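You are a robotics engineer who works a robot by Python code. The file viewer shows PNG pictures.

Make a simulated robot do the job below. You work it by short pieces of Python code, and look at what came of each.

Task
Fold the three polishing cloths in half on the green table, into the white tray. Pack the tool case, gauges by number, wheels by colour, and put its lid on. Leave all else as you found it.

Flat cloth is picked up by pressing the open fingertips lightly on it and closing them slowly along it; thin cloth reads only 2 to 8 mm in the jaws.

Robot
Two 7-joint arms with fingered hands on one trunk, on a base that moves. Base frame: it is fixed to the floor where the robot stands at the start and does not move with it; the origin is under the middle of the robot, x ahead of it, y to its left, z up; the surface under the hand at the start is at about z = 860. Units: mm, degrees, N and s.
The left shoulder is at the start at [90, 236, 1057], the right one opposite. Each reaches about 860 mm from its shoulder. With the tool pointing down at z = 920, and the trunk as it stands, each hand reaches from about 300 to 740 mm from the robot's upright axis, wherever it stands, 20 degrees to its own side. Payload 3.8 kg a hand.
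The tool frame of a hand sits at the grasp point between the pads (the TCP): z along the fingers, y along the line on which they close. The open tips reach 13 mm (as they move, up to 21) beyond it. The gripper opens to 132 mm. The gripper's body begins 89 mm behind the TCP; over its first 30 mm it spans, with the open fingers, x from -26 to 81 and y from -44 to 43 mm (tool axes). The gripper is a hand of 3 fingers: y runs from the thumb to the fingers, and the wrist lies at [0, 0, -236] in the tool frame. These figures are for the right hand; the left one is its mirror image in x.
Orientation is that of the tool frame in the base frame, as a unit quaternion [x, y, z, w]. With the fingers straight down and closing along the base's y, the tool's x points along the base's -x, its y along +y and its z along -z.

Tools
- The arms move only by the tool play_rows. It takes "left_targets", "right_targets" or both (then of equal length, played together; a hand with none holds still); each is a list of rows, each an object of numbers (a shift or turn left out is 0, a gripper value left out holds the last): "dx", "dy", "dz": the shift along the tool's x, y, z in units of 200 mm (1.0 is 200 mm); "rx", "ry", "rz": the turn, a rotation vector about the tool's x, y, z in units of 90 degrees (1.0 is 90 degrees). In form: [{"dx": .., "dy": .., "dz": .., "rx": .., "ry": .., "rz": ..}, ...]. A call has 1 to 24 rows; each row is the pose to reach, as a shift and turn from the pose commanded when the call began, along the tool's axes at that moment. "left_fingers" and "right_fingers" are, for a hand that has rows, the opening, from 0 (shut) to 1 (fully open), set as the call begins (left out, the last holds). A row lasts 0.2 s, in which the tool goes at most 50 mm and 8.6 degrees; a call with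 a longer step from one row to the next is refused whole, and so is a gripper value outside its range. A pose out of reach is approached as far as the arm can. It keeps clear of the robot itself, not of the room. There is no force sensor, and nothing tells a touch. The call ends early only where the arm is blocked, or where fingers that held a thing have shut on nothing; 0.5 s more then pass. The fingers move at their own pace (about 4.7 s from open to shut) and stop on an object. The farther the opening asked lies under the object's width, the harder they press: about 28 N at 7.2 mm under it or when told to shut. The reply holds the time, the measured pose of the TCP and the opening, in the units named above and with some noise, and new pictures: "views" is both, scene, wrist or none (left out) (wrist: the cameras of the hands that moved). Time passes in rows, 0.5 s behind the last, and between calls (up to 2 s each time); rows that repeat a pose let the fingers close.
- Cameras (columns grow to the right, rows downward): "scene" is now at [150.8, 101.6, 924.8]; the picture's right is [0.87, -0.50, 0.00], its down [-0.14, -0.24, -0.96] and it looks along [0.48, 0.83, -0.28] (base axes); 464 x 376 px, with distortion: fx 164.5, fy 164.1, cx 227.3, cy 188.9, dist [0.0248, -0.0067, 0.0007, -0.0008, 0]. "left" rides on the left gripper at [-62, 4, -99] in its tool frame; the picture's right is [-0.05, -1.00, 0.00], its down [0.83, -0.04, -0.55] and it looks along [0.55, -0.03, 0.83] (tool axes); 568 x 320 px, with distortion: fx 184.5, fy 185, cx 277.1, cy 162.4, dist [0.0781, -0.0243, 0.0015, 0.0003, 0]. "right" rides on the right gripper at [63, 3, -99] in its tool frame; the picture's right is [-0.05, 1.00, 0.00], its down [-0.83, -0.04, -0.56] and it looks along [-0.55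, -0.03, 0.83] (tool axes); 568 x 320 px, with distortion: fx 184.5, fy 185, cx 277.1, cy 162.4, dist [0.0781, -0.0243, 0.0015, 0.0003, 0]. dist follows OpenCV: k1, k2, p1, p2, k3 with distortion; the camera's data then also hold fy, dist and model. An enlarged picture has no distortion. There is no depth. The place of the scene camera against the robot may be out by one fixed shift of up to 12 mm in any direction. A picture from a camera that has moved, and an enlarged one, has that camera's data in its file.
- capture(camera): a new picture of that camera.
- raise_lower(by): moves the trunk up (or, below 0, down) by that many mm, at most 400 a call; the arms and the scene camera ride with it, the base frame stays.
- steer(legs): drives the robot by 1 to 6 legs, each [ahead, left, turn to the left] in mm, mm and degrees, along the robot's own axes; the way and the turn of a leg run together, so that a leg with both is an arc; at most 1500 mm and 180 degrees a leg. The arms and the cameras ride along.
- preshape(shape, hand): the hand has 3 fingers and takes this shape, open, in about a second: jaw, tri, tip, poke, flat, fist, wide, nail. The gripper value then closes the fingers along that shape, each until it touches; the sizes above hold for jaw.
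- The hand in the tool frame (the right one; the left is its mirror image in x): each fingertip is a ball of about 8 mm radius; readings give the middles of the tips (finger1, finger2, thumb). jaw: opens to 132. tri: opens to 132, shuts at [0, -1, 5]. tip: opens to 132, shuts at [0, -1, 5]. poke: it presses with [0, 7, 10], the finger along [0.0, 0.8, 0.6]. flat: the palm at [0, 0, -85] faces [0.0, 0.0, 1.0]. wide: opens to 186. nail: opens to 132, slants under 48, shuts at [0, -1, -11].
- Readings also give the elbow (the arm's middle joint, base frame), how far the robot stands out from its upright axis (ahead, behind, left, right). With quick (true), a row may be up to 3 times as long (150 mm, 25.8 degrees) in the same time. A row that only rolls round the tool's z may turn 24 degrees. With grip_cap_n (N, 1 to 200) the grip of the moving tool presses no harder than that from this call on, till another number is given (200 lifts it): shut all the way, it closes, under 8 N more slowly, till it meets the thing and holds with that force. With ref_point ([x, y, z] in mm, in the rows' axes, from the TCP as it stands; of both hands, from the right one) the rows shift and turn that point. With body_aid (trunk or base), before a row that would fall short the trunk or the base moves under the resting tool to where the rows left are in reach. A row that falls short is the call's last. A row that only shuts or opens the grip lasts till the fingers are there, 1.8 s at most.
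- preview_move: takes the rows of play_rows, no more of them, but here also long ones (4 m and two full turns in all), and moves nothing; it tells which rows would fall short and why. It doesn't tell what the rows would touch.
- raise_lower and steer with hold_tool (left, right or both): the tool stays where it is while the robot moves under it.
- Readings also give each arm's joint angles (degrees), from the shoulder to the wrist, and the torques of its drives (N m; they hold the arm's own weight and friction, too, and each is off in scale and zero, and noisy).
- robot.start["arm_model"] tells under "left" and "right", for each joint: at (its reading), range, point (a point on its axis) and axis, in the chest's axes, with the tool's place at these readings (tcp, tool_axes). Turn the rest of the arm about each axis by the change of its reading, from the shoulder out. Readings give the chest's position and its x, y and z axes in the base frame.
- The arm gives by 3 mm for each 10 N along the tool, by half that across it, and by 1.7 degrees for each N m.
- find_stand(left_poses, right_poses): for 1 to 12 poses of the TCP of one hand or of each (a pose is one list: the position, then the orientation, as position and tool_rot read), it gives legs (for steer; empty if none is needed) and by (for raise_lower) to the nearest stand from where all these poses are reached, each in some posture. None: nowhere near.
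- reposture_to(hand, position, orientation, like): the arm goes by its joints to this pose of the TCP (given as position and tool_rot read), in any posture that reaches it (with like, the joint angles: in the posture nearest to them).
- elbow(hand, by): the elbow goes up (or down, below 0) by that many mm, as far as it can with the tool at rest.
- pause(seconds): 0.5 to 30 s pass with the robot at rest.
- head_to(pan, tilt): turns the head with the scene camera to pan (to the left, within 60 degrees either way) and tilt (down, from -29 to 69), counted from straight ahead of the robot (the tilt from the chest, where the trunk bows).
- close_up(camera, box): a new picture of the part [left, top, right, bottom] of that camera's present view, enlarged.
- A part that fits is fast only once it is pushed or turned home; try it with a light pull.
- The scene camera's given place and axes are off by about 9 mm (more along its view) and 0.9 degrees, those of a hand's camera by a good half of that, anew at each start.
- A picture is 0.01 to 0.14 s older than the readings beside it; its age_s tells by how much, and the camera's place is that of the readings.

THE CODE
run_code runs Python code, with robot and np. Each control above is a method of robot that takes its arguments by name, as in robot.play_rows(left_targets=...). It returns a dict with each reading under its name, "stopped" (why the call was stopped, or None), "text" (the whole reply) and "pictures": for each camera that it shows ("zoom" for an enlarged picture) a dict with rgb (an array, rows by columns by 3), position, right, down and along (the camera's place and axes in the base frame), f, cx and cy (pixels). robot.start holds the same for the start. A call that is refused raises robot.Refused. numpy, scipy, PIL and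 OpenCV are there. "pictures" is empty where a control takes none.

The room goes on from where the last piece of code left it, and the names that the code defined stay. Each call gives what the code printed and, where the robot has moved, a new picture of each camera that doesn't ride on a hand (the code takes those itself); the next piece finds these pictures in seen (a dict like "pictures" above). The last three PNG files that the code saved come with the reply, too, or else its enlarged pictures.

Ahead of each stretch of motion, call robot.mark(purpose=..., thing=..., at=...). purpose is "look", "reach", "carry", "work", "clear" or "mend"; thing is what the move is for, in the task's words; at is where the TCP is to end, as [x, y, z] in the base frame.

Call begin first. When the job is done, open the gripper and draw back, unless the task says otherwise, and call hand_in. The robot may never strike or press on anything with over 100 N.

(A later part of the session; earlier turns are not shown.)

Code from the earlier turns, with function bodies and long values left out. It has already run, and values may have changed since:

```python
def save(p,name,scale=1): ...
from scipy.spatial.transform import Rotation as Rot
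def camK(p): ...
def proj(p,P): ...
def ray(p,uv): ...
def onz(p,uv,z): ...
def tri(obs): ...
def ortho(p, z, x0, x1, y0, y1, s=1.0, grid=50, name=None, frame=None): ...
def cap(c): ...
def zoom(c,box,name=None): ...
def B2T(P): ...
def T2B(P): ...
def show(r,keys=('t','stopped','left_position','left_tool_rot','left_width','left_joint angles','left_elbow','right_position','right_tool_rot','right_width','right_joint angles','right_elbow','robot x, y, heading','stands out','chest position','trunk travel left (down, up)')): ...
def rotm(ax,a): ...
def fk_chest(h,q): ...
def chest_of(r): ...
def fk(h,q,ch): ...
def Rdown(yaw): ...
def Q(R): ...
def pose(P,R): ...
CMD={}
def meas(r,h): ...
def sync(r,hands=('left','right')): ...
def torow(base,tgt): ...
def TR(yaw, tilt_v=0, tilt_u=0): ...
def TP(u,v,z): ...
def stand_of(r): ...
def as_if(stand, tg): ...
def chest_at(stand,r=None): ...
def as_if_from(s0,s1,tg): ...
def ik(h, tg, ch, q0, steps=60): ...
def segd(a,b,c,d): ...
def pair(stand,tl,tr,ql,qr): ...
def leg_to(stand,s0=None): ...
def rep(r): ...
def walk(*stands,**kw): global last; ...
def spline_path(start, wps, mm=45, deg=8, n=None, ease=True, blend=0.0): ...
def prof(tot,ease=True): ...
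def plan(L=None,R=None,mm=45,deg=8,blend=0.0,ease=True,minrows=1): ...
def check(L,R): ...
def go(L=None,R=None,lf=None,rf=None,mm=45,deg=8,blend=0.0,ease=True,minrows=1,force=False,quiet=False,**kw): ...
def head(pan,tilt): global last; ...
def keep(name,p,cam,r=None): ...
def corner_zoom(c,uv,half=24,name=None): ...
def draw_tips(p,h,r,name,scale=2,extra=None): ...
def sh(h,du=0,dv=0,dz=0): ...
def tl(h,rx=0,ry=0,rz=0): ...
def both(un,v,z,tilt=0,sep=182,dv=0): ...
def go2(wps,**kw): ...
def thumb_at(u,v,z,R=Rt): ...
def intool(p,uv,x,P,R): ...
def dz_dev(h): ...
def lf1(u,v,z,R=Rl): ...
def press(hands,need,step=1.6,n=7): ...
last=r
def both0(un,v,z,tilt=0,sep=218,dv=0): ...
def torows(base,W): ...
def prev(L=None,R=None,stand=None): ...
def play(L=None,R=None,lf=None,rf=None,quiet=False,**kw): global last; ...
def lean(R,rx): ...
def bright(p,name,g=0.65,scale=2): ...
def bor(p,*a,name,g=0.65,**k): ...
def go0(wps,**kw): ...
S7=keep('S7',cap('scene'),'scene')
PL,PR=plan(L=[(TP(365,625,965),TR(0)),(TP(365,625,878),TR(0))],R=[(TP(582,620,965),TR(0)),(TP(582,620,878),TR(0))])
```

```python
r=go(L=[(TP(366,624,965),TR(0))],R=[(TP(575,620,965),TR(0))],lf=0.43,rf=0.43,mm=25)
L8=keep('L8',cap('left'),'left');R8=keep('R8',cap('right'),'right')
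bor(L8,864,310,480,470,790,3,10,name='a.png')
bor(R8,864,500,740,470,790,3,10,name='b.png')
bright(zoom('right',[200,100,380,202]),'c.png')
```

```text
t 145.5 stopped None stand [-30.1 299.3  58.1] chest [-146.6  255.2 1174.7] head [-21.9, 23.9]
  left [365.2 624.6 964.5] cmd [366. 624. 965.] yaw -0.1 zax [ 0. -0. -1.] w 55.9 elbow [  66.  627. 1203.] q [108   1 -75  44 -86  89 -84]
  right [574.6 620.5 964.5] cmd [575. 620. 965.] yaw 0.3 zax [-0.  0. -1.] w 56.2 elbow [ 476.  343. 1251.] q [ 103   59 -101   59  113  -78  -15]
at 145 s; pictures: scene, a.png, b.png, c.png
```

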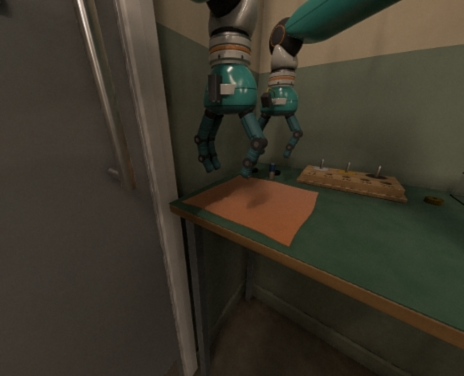

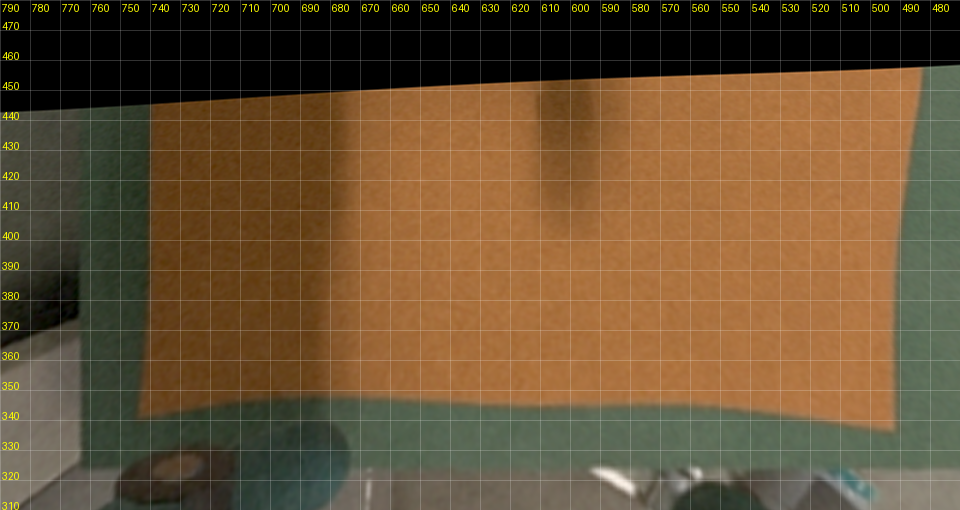

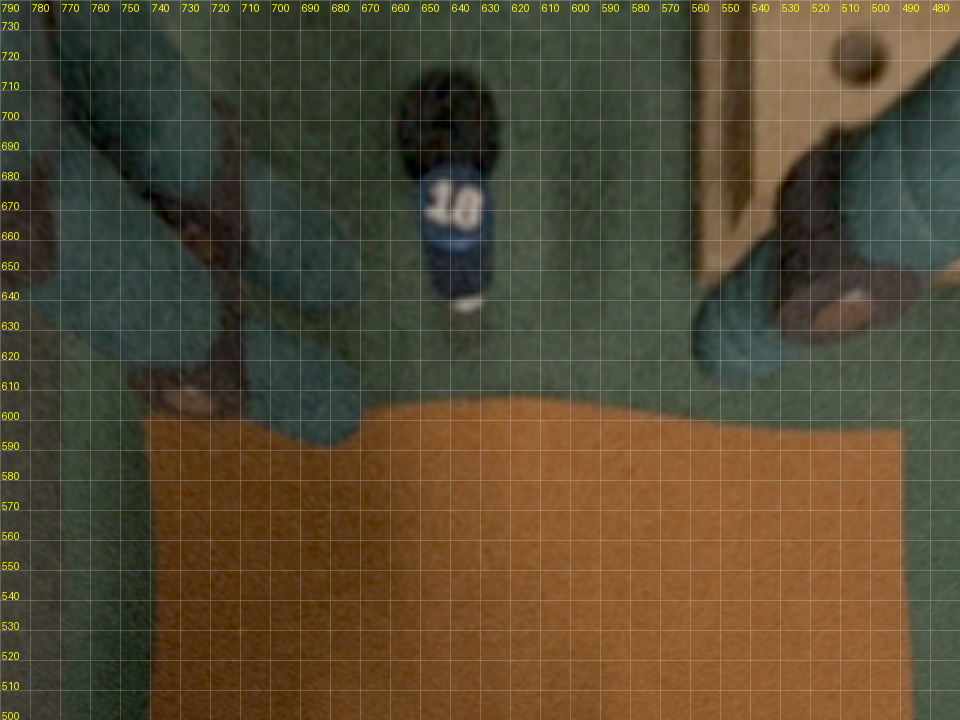

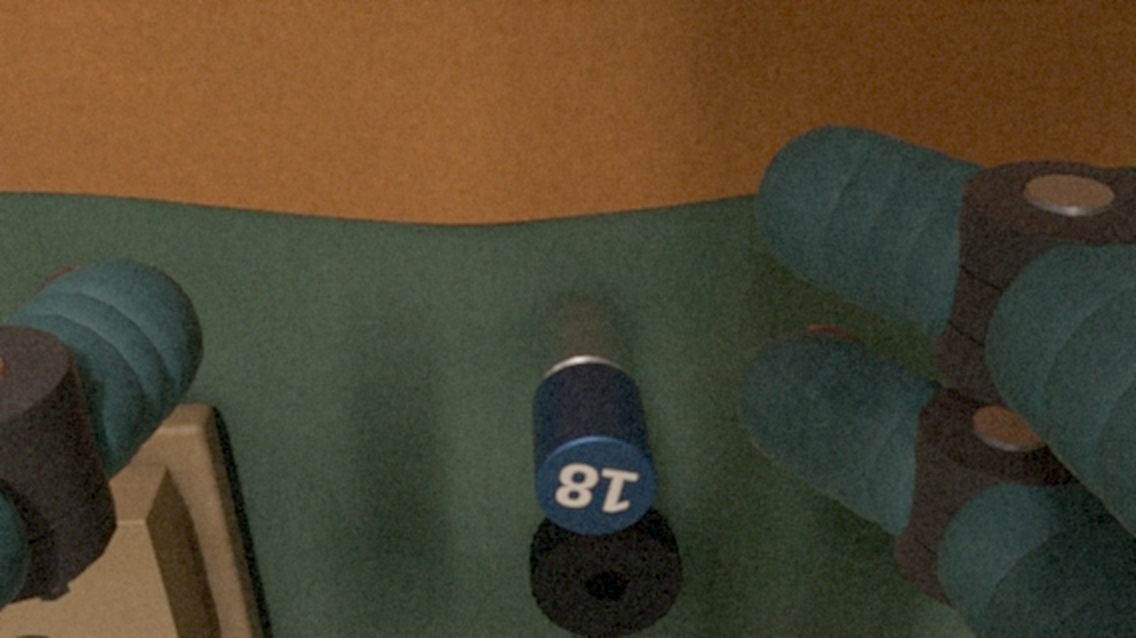

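```python
RL0=lean(TR(-0.5),-0.3);RR0=lean(TR(-0.5),-0.7)
robot.mark(purpose='reach',thing='orange polishing cloth',at=list(TP(583,615.5,876)))
r=go(L=[(TP(374,618,895),RL0),(TP(374,618,876.2),RL0)],R=[(TP(583,615.5,895),RR0),(TP(583,615.5,876),RR0)],mm=20)
for h in ('left','right'):
    P,R=meas(last,h);print(h,round(dz_dev(h),1),np.degrees(Rot.from_matrix(CMD[h][1].T@R).as_rotvec()).round(2).tolist(),last[h+'_fingertips'])
if min(dz_dev('left'),dz_dev('right'))>2.0:
    robot.mark(purpose='work',thing='orange polishing cloth',at=list(TP(583,615.5,876)))
    pl,pr=CMD['left'],CMD['right']
    r=play(L=[pl],R=[pr],lf=0.3,rf=0.3)
    print(r['left_fingertips'],r['right_fingertips'])
bright(zoom('left',[140,70,420,228]),'a.png');bright(zoom('right',[140,70,420,228]),'b.png')
bright(zoom('scene',[175,150,325,270]),'c.png')
```

```text
t 147.2 stopped None stand [-30.  299.3  58.1] chest [-147.1  254.3 1174.7] head [-21.9, 23.9]
  left [373.2 618.8 879.1] cmd [374.  618.  876.2] yaw -0.4 zax [ 0.  0. -1.] w 56.2 elbow [  77.  602. 1155.] q [101  -6 -79  35 -90  82 -88]
  right [582.6 616.3 879.7] cmd [583.  615.5 876. ] yaw -0.2 zax [ 0.  0. -1.] w 56.6 elbow [ 479.  349. 1207.] q [  94   56 -102   57  112  -69  -16]
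left 2.9 [-0.1, -0.32, -0.07] [[-12.0, 36.0, 5.0], [12.3, 35.4, 4.6], [0.2, -37.3, 4.1]]
right 3.7 [0.03, -0.14, -0.32] [[11.7, 36.3, 5.9], [-11.7, 36.9, 5.0], [0.3, -38.1, 3.5]]
!! stopped in row 1 (right hand): the held thing left the tool; the commanded pose is now the measured one []
t 149.0 stopped stopped in row 1 (right hand): the held thing left the tool; the commanded pose is now the measured one stand [-30.  299.3  58.1] chest [-147.   255.2 1174.6] head [-21.9, 23.9]
  left [374.  620.7 879.5] cmd [374.  620.7 879.5] yaw -0.4 zax [ 0.  0. -1.] w 16.6 elbow [  77.  602. 1155.] q [101  -6 -79  35 -90  82 -88]
  right [582.8 615.9 879.7] cmd [582.8 615.9 879.7] yaw -0.5 zax [ 0.  0. -1.] w 39.6 elbow [ 480.  347. 1208.] q [  95   56 -102   58  112  -69  -15]
[[-11.8, 4.7, -1.0], [12.2, 8.9, 0.7], [0.4, -1.6, -4.9]] [[12.5, 29.9, 4.8], [-11.7, 27.1, 4.5], [0.2, -28.6, 4.4]]
at 150 s; pictures: scene, a.png, b.png, c.png
```

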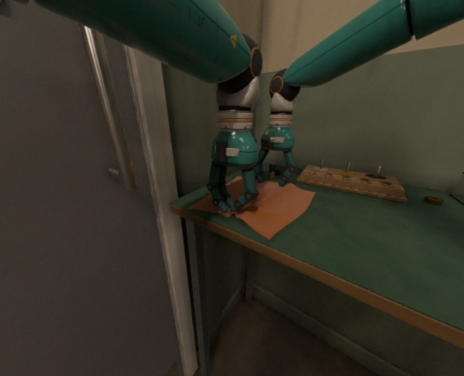

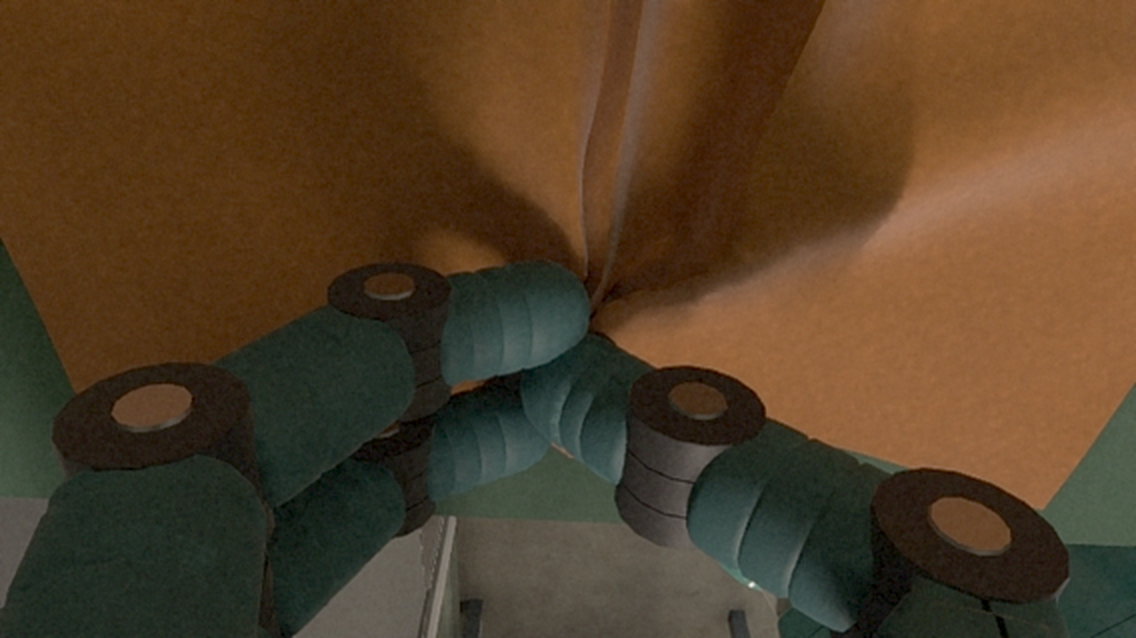

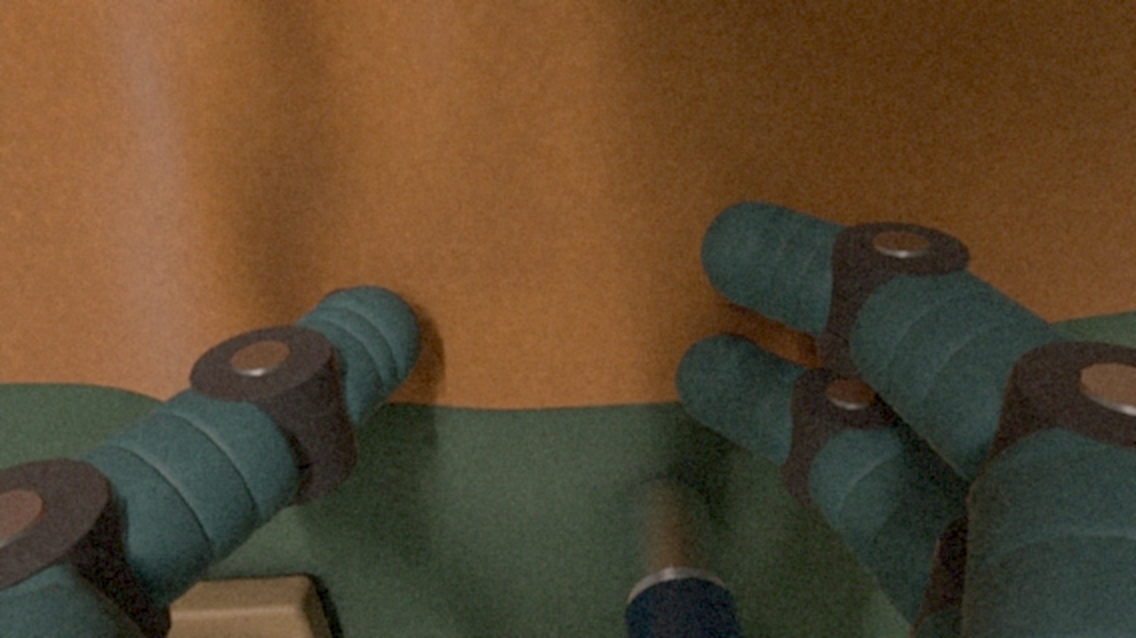

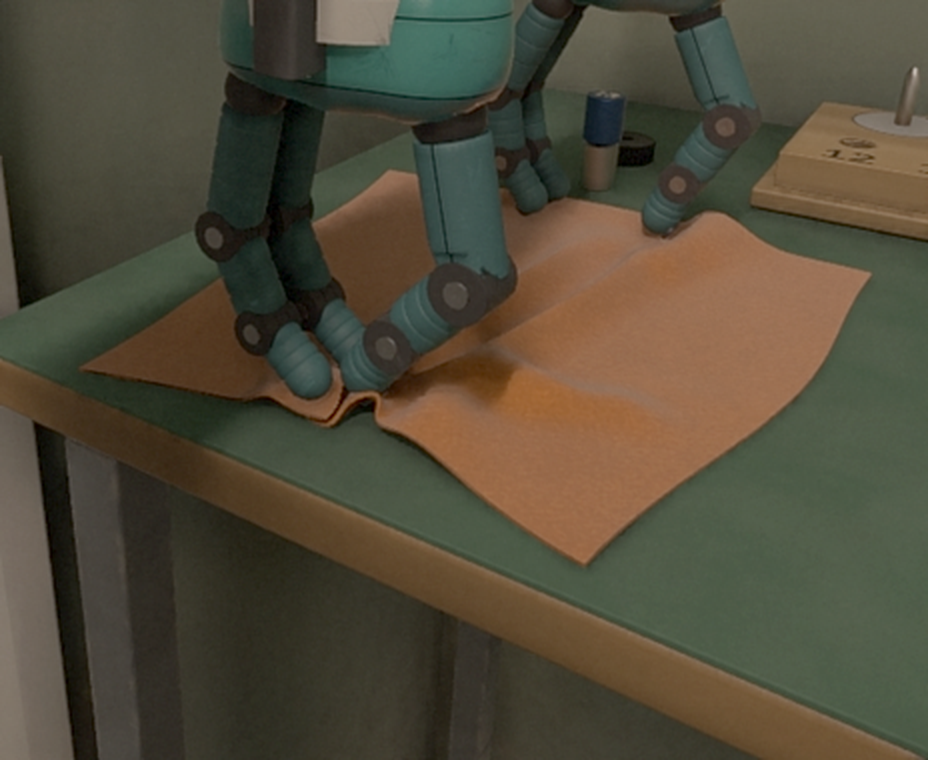

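```python
robot.mark(purpose='mend',thing='orange polishing cloth',at=list(TP(583,615.5,912)))
Wl=[(TP(374,619,z),RL0) for z in (880,884,894,906,912)];Wr=[(TP(582,615.5,z),RR0) for z in (884,892,902,910,912)]
r=play(L=Wl,R=Wr,lf=0.56,rf=0.56)
L8=cap('left');R8=cap('right')
bor(L8,864,310,480,470,790,3,10,name='a.png')
bor(R8,864,500,670,470,790,3,10,name='b.png')
bright(zoom('scene',[175,150,325,270]),'c.png')
```

```text
t 152.2 stopped None stand [-30.1 299.3  58.1] chest [-146.6  255.7 1174.5] head [-21.9, 23.9]
  left [373.7 619.2 911.1] cmd [374. 619. 912.] yaw -0.3 zax [-0.  0. -1.] w 75.8 elbow [  76.  607. 1173.] q [104  -4 -78  37 -88  85 -87]
  right [581.7 615.5 907. ] cmd [582.  615.5 912. ] yaw -0.2 zax [-0.  0. -1.] w 74.0 elbow [ 481.  343. 1221.] q [  97   58 -100   59  111  -72  -15]
at 152 s; pictures: scene, a.png, b.png, c.png
```

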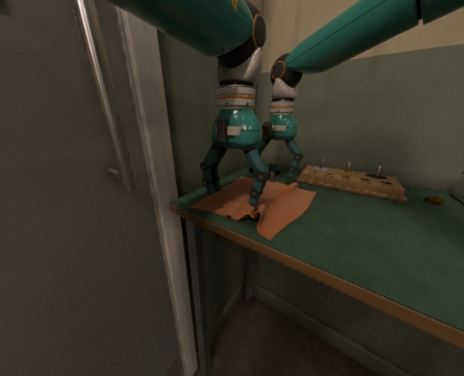

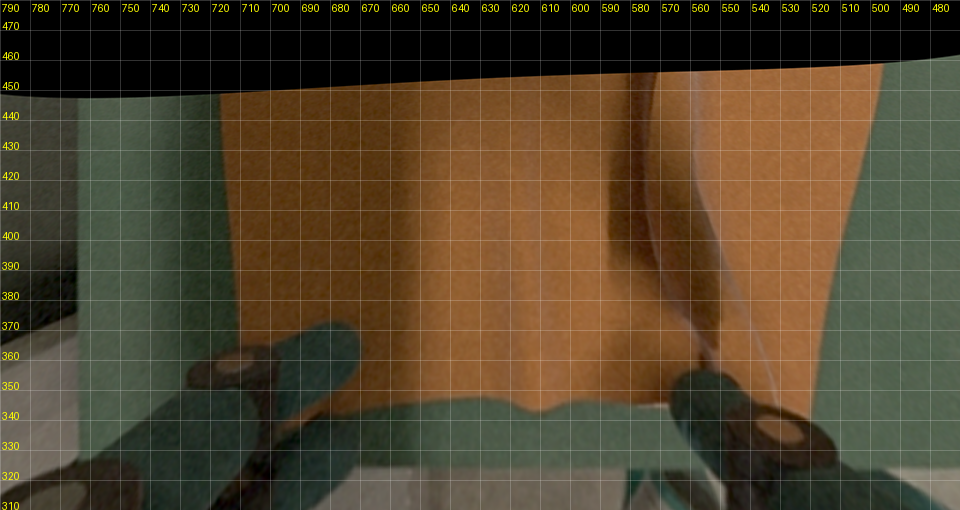

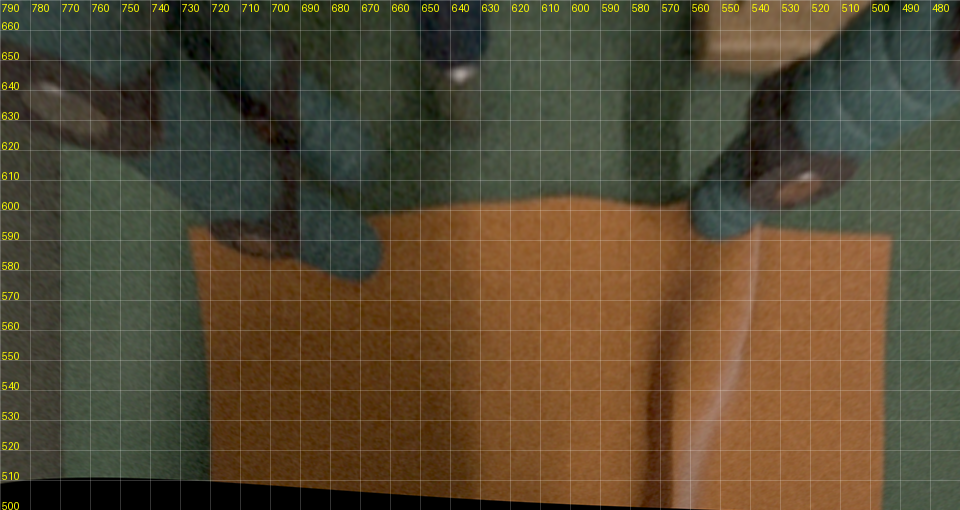

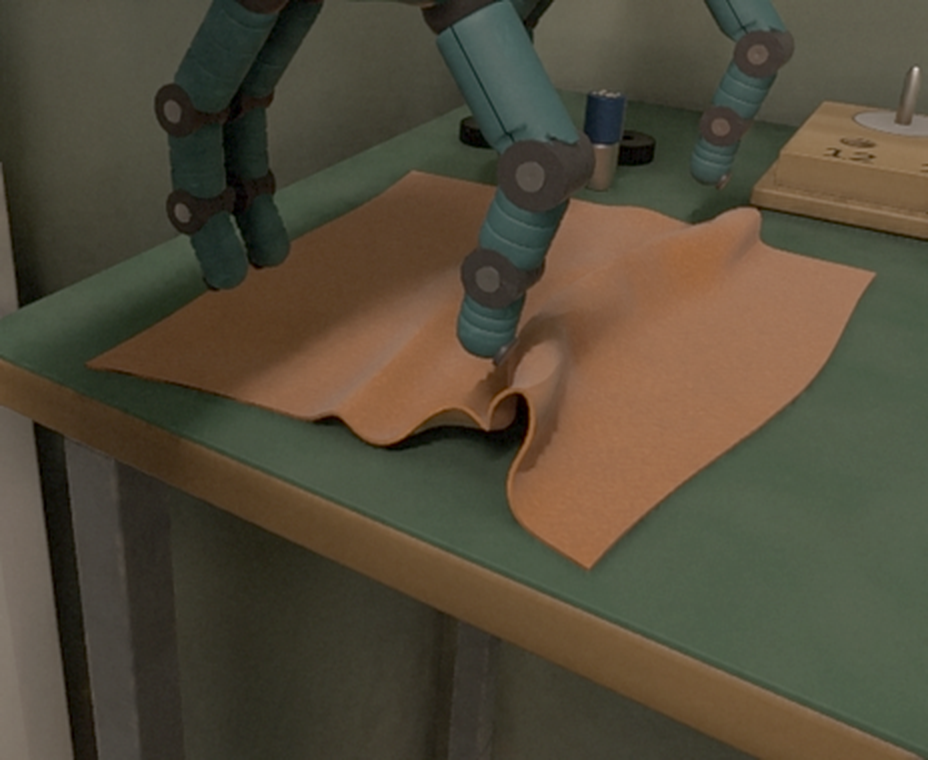

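```python
r=robot.pause(seconds=0.5) if False else last
sync(last)
Rth=TR(0,tilt_u=7)
def th(h,u,v,z):
    t=np.array(last[h+'_fingertips'][2]);return (TP(u,v,z)-Rth@t,Rth)
robot.mark(purpose='mend',thing='orange polishing cloth',at=list(th('right',570,470,872)[0]))
r=go(L=[th('left',390,529,908),th('left',390,526,890),th('left',390,526,871)],R=[th('right',570,515,905),th('right',570,513,890),th('right',570,513,871)],mm=16,blend=0.5)
press(['left','right'],{'left':1.3,'right':1.3})
bright(zoom('scene',[175,150,335,280]),'a.png')
r=go(L=[sh('left',dv=-80)],R=[sh('right',dv=-50)],mm=12)
bright(zoom('scene',[175,150,375,312]),'c.png')
```

```text
t 154.2 stopped None stand [-30.  299.3  58.1] chest [-147.2  255.  1174.5] head [-21.9, 23.9]
  left [389.9 570.9 883.4] cmd [389.9 571.2 880.6] yaw -0.0 zax [ 0.   0.1 -1. ] w 74.4 elbow [  94.  565. 1161.] q [105 -12 -82  35 -92  82 -80]
  right [570.3 559.  883.1] cmd [570.3 559.3 880.6] yaw -0.1 zax [ 0.   0.1 -1. ] w 73.6 elbow [ 505.  265. 1234.] q [  95   72 -103   82  106  -59   -7]
{'left': (np.float64(880.6), np.float64(2.8)), 'right': (np.float64(880.6), np.float64(2.5))}
t 156.3 stopped None stand [-30.1 299.3  58.1] chest [-147.7  256.1 1174.3] head [-21.9, 23.9]
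  left [390.  494.9 883.3] cmd [389.9 491.2 880.6] yaw 0.1 zax [ 0.   0.1 -1. ] w 78.1 elbow [ 103.  538. 1163.] q [107 -17 -82  40 -92  83 -69]
  right [569.9 511.8 883.7] cmd [570.3 509.3 880.6] yaw -0.1 zax [ 0.   0.1 -1. ] w 76.2 elbow [ 510.  218. 1243.] q [  94   81 -103   92  103  -57   -7]
at 156 s; pictures: scene, a.png, c.png
```

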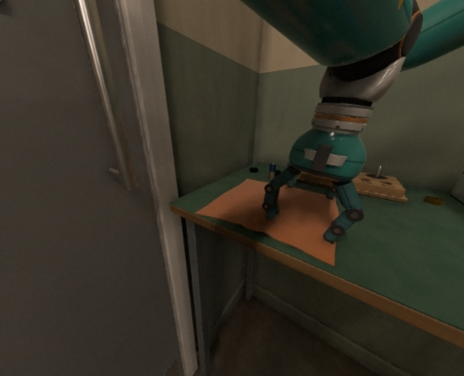

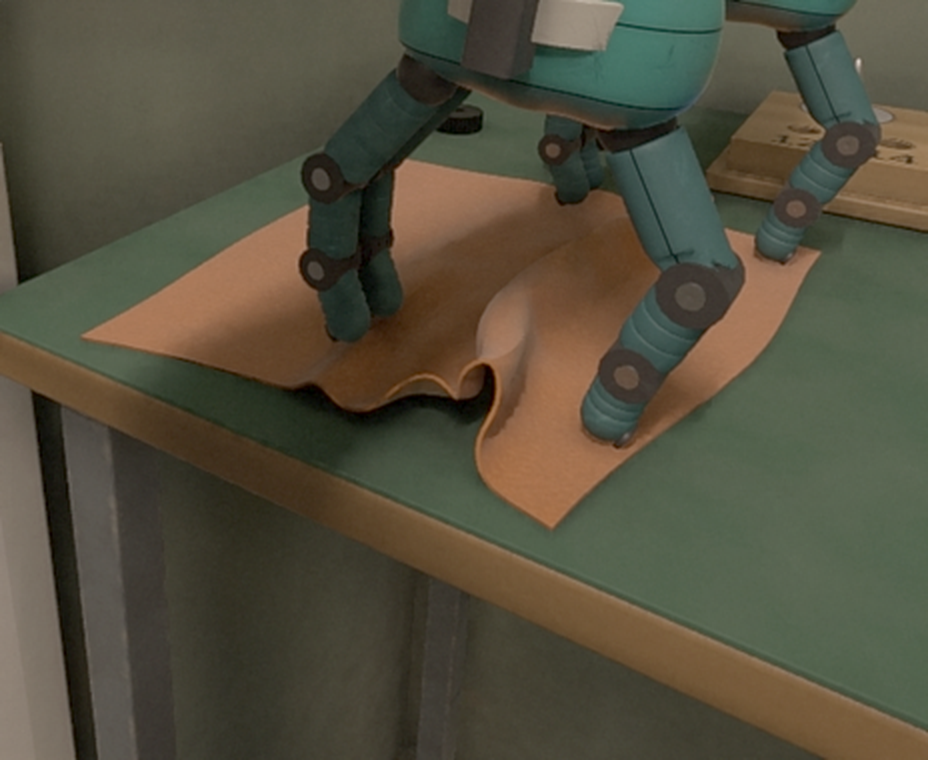

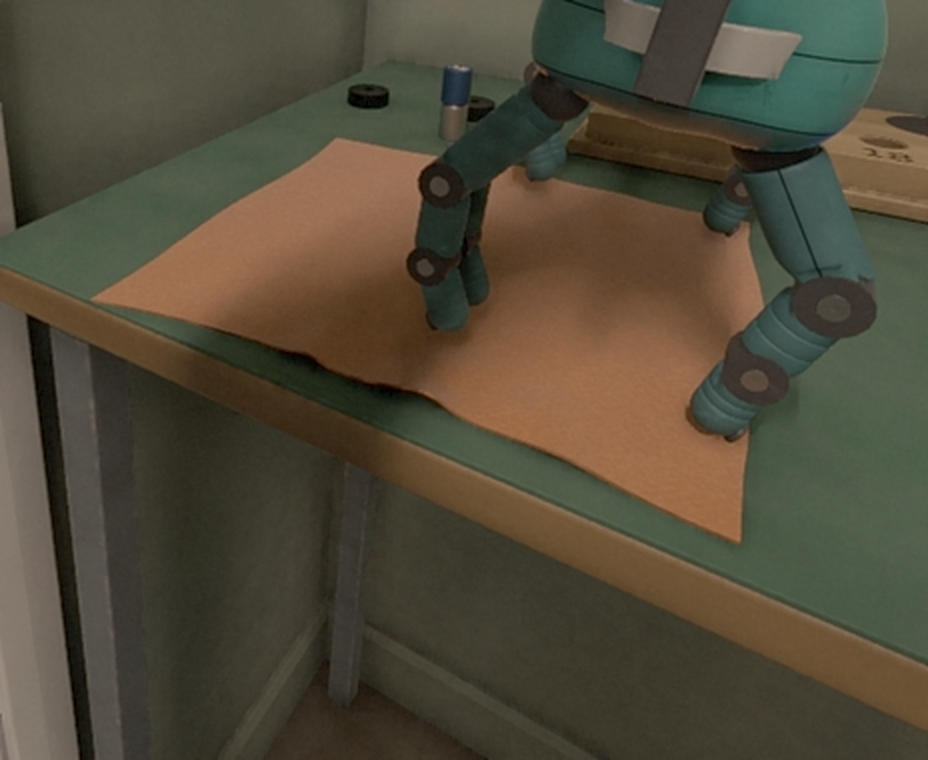

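```python
robot.mark(purpose='reach',thing='orange polishing cloth',at=list(TP(580,568,877)))
r=go(L=[sh('left',dz=18),(TP(374,562,925),TR(0))],R=[sh('right',dz=18),(TP(578,568,925),TR(0))],lf=0.5,rf=0.5,mm=25,blend=0.5)
L8=cap('left');R8=cap('right')
bor(L8,864,300,470,410,730,3,10,name='a.png')
bor(R8,864,500,670,410,730,3,10,name='b.png')
bright(zoom('scene',[175,150,375,312]),'c.png')
```

```text
t 157.8 stopped None stand [-30.  299.3  58.1] chest [-146.4  255.7 1174. ] head [-21.9, 23.9]
  left [374.  562.4 925.5] cmd [374. 562. 925.] yaw -0.3 zax [ 0.  0. -1.] w 65.5 elbow [  78.  606. 1183.] q [106  -4 -77  47 -88  86 -76]
  right [577.7 567.8 926.2] cmd [578. 568. 925.] yaw -0.1 zax [ 0. -0. -1.] w 65.5 elbow [ 496.  293. 1248.] q [ 100   68 -102   74  109  -72  -10]
at 158 s; pictures: scene, a.png, b.png, c.png
```

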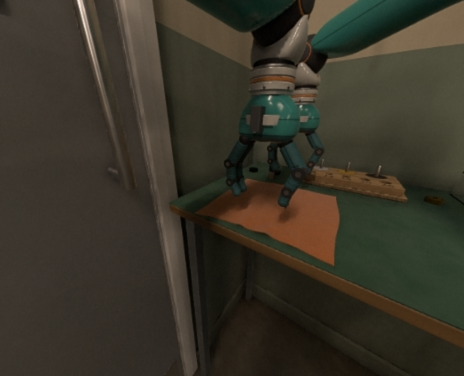

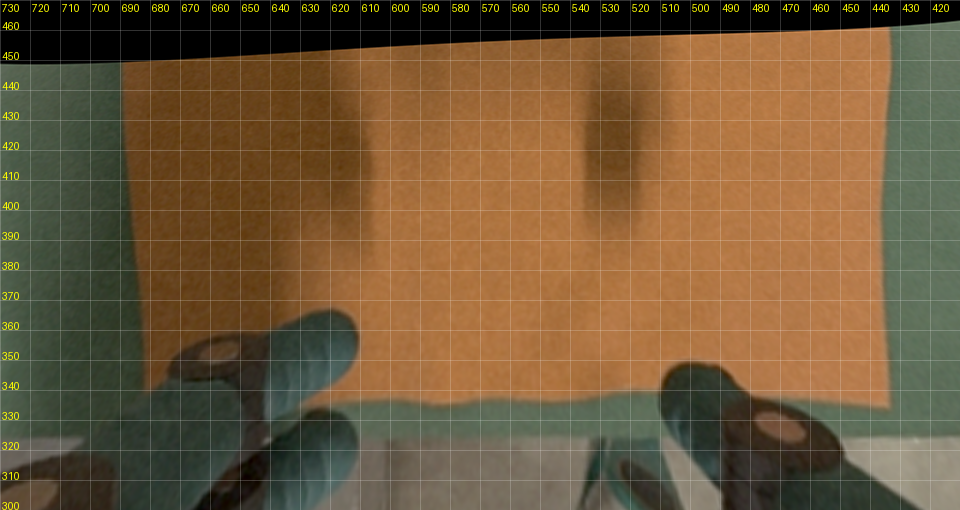

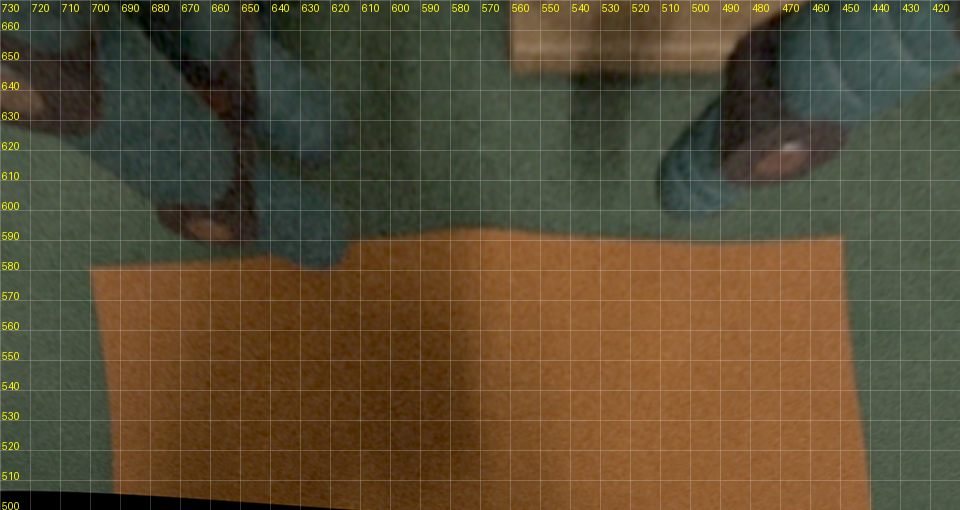

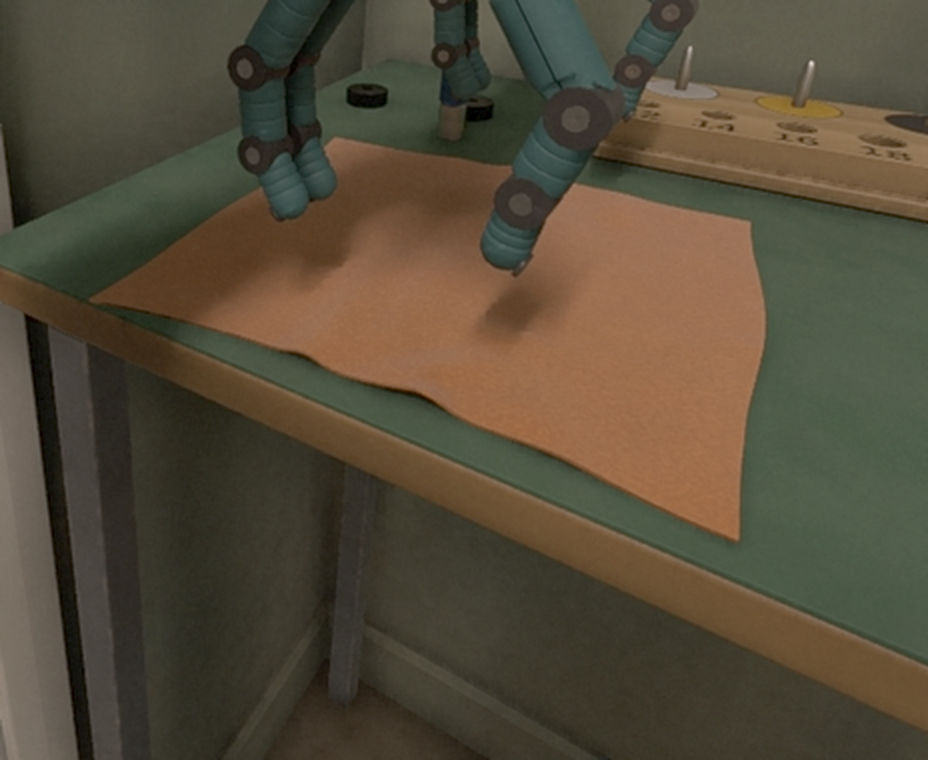

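```python
RL0=lean(TR(4),-0.3);RR0=lean(TR(4),-0.7)
r=go(L=[(TP(365,559,895),RL0),(TP(365,559,876.3),RL0)],R=[(TP(570,573.5,895),RR0),(TP(570,573.5,876.3),RR0)],mm=18)
for h in ('left','right'):
    P,R=meas(last,h);print(h,round(dz_dev(h),1),np.degrees(Rot.from_matrix(CMD[h][1].T@R).as_rotvec()).round(2).tolist(),last[h+'_fingertips'])
pl,pr=CMD['left'],CMD['right']
if min(dz_dev('left'),dz_dev('right'))>2.0:
    robot.mark(purpose='work',thing='orange polishing cloth',at=list(TP(570,573.5,876)))
    r=play(L=[pl],R=[pr],lf=0.35,rf=0.35)
    print(r['left_fingertips'],r['right_fingertips'])
bright(zoom('left',[140,70,420,228]),'a.png');bright(zoom('right',[140,70,420,228]),'b.png')
bright(zoom('scene',[185,160,345,290]),'c.png')
```

```text
t 158.9 stopped None stand [-30.  299.3  58.1] chest [-147.1  255.1 1174.4] head [-21.9, 23.9]
  left [364.8 558.3 879.2] cmd [365.  559.  876.3] yaw 4.0 zax [ 0.  0. -1.] w 65.9 elbow [  74.  610. 1158.] q [102  -4 -80  50 -90  82 -70]
  right [570.1 573.2 879.3] cmd [570.  573.5 876.3] yaw 3.9 zax [ 0.  0. -1.] w 65.1 elbow [ 497.  302. 1223.] q [  95   65 -101   73  107  -67  -13]
left 2.9 [-0.37, -0.16, -0.04] [[-11.6, 40.6, 4.9], [11.4, 41.4, 3.7], [-0.6, -42.4, 4.3]]
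right 3.0 [0.34, -0.44, 0.09] [[11.7, 40.5, 5.4], [-11.9, 40.0, 5.1], [0.5, -41.4, 4.3]]
!! stopped in row 1 (right hand): the held thing left the tool; the commanded pose is now the measured one []
t 161.0 stopped stopped in row 1 (right hand): the held thing left the tool; the commanded pose is now the measured one stand [-30.  299.3  58.1] chest [-146.7  255.3 1174.1] head [-21.9, 23.9]
  left [365.7 559.  879.2] cmd [365.7 559.  879.2] yaw 4.0 zax [ 0.  0. -1.] w 21.5 elbow [  75.  610. 1158.] q [102  -4 -80  50 -90  82 -70]
  right [570.7 571.3 879. ] cmd [570.7 571.3 879. ] yaw 3.8 zax [ 0.  0. -1.] w 46.6 elbow [ 498.  300. 1223.] q [  95   66 -102   74  107  -67  -13]
[[-12.3, 6.2, -1.8], [12.4, 6.6, -2.4], [0.3, -2.0, -6.8]] [[12.0, 31.9, 4.8], [-12.5, 28.9, 4.9], [0.4, -31.8, 4.0]]
at 162 s; pictures: scene, a.png, b.png, c.png
```

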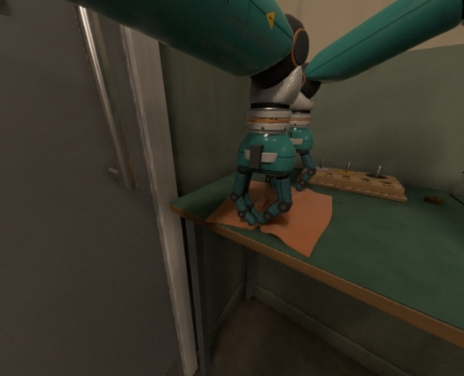

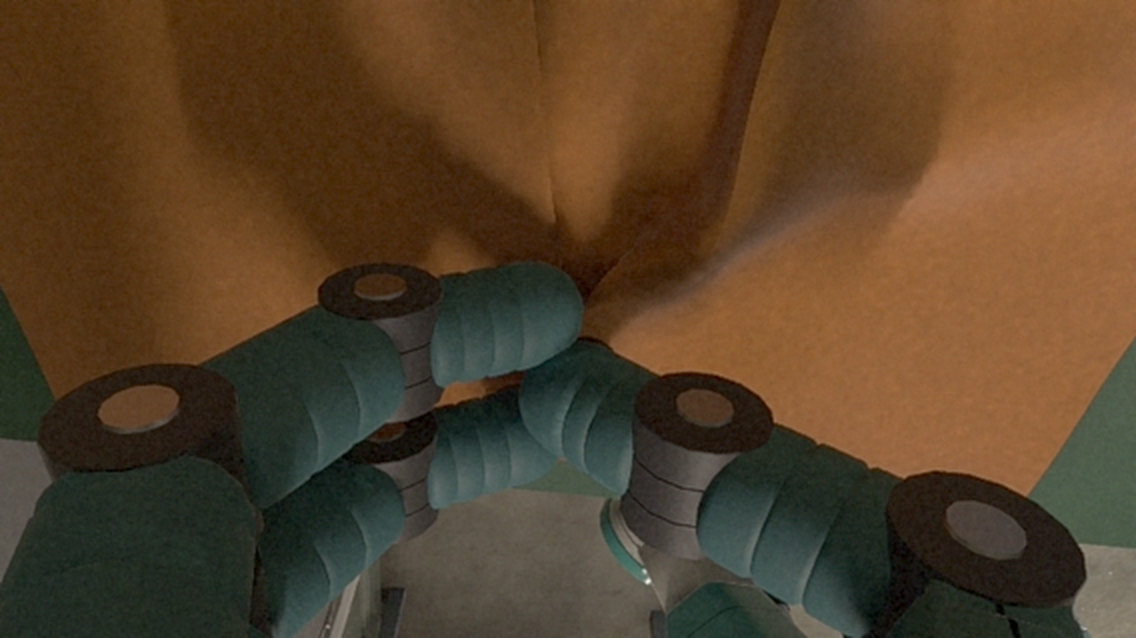

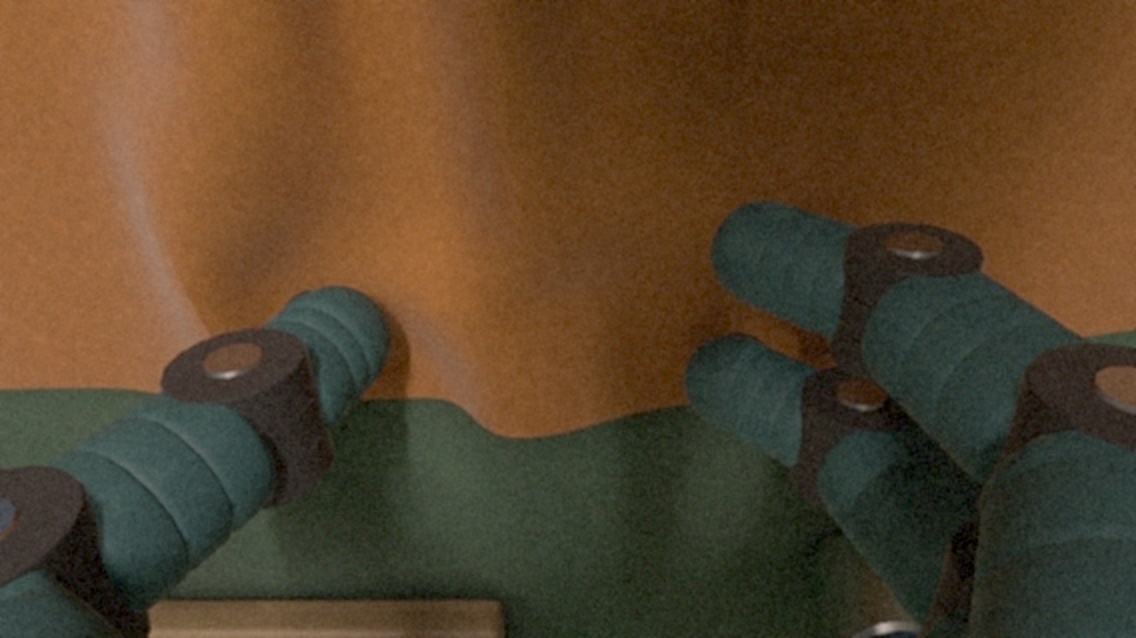

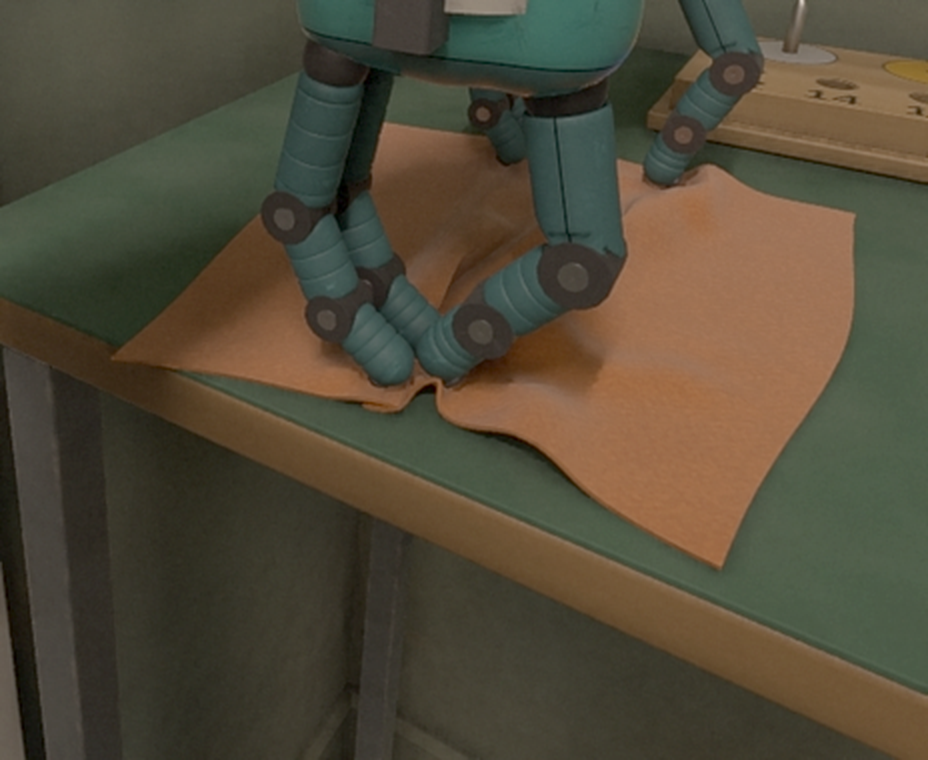

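```python
robot.mark(purpose='mend',thing='orange polishing cloth',at=list(TP(366,559,910)))
r=play(L=[(TP(365.7,559,z),RL0) for z in (890,902,908)])
r=play(L=[(TP(365.7,559,z),RL0) for z in (909,910,910)],lf=0.42)
sync(last,['left'])
bright(zoom('left',[140,70,420,228]),'a.png')
bor(cap('left'),864,300,470,410,730,3,10,name='b.png')
bright(zoom('scene',[205,185,315,275]),'c.png')
```

```text
t 163.0 stopped None stand [-30.1 299.3  58.1] chest [-146.9  255.4 1174.1] head [-21.9, 23.9]
  left [365.3 559.1 908. ] cmd [365.7 559.  908. ] yaw 4.0 zax [ 0.  0. -1.] w 43.7 elbow [  73.  615. 1174.] q [104  -3 -79  51 -89  84 -69]
  right [570.2 572.1 879.4] cmd [570.7 571.3 879. ] yaw 3.8 zax [ 0.  0. -1.] w 46.6 elbow [ 498.  300. 1223.] q [  95   66 -101   74  107  -66  -13]
t 163.9 stopped None stand [-30.1 299.3  58.1] chest [-146.9  255.6 1174.1] head [-21.9, 23.9]
  left [365.3 558.9 909.8] cmd [365.7 559.  910. ] yaw 4.0 zax [ 0.  0. -1.] w 54.4 elbow [  73.  615. 1175.] q [104  -2 -79  52 -89  84 -69]
  right [570.2 572.6 879.4] cmd [570.7 571.3 879. ] yaw 3.8 zax [ 0.  0. -1.] w 46.2 elbow [ 498.  300. 1223.] q [  95   66 -101   74  107  -66  -13]
at 164 s; pictures: scene, a.png, b.png, c.png
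```

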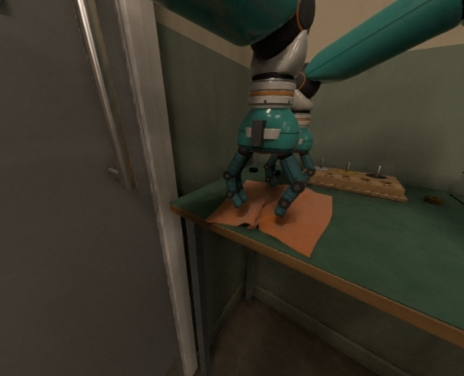

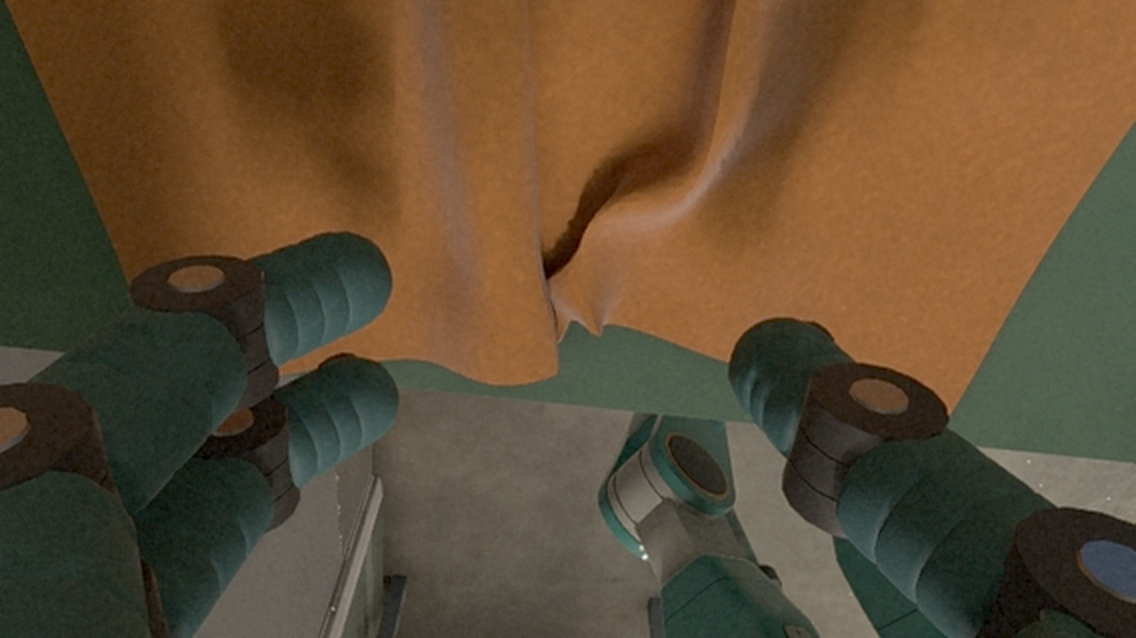

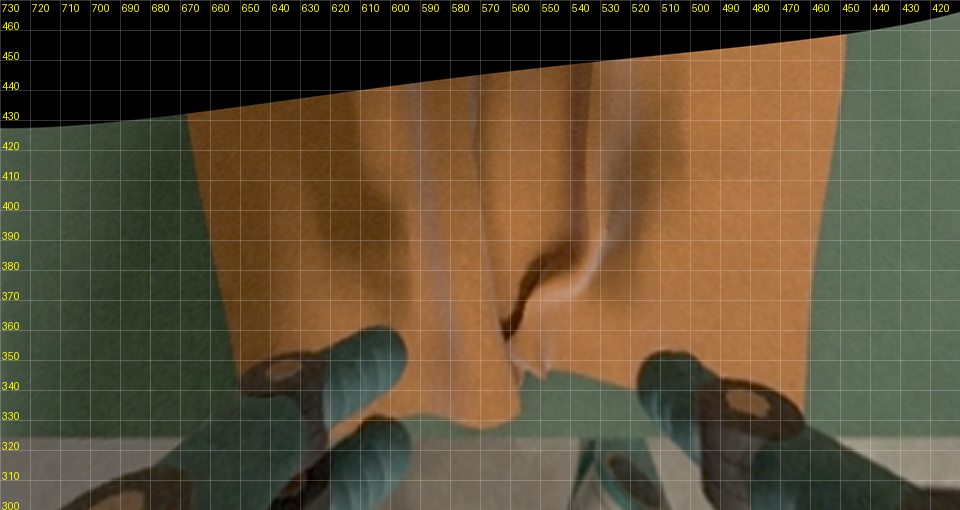

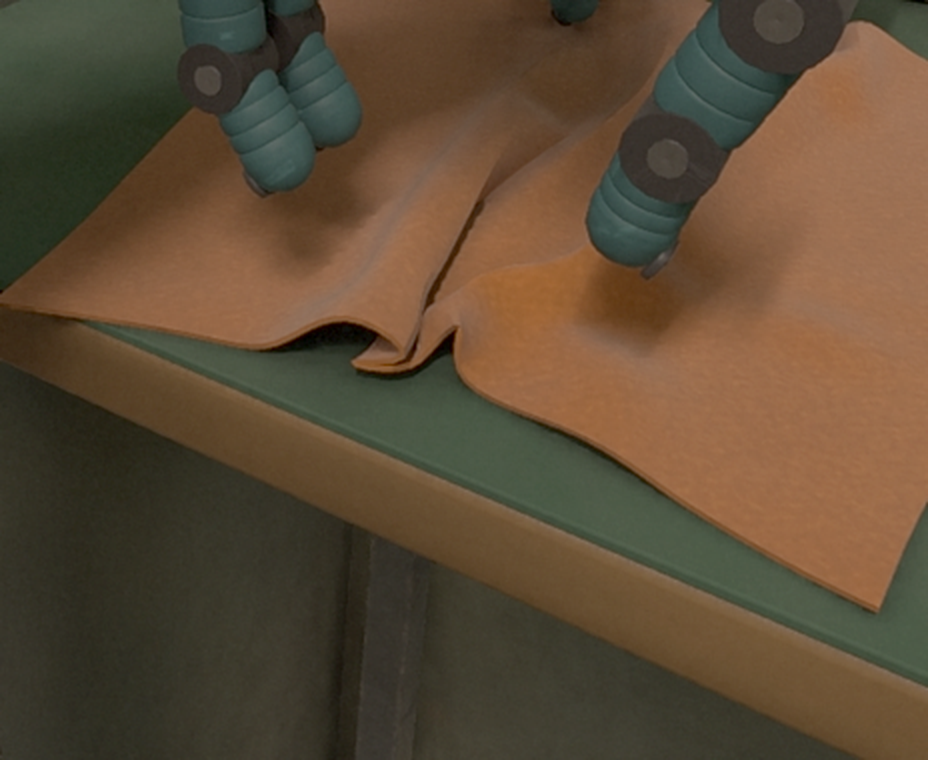

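```python
robot.mark(purpose='work',thing='orange polishing cloth',at=list(TP(570,572.5,877)))
pr=(TP(570.3,572.5,877.2),RR0)
r=play(R=[pr,pr],rf=0,grip_cap_n=6)
print(r['right_fingertips'])
bright(zoom('right',[140,70,420,228]),'b.png')
bright(zoom('scene',[225,165,335,255]),'c.png')
```

```text
t 164.8 stopped None stand [-30.  299.3  58.1] chest [-147.1  255.3 1174.2] head [-21.9, 23.9]
  left [365.  559.  909.5] cmd [365.3 558.9 909.8] yaw 4.0 zax [ 0.  0. -1.] w 54.4 elbow [  73.  615. 1175.] q [104  -2 -79  52 -89  84 -69]
  right [570.5 574.8 879.3] cmd [570.3 572.5 877.2] yaw 3.8 zax [ 0.  0. -1.] w 35.5 elbow [ 498.  302. 1222.] q [  95   65 -101   73  107  -66  -13]
[[11.9, 23.2, 6.0], [-11.8, 29.3, 4.4], [-0.6, -29.7, 5.2]]
at 165 s; pictures: scene, b.png, c.png
```

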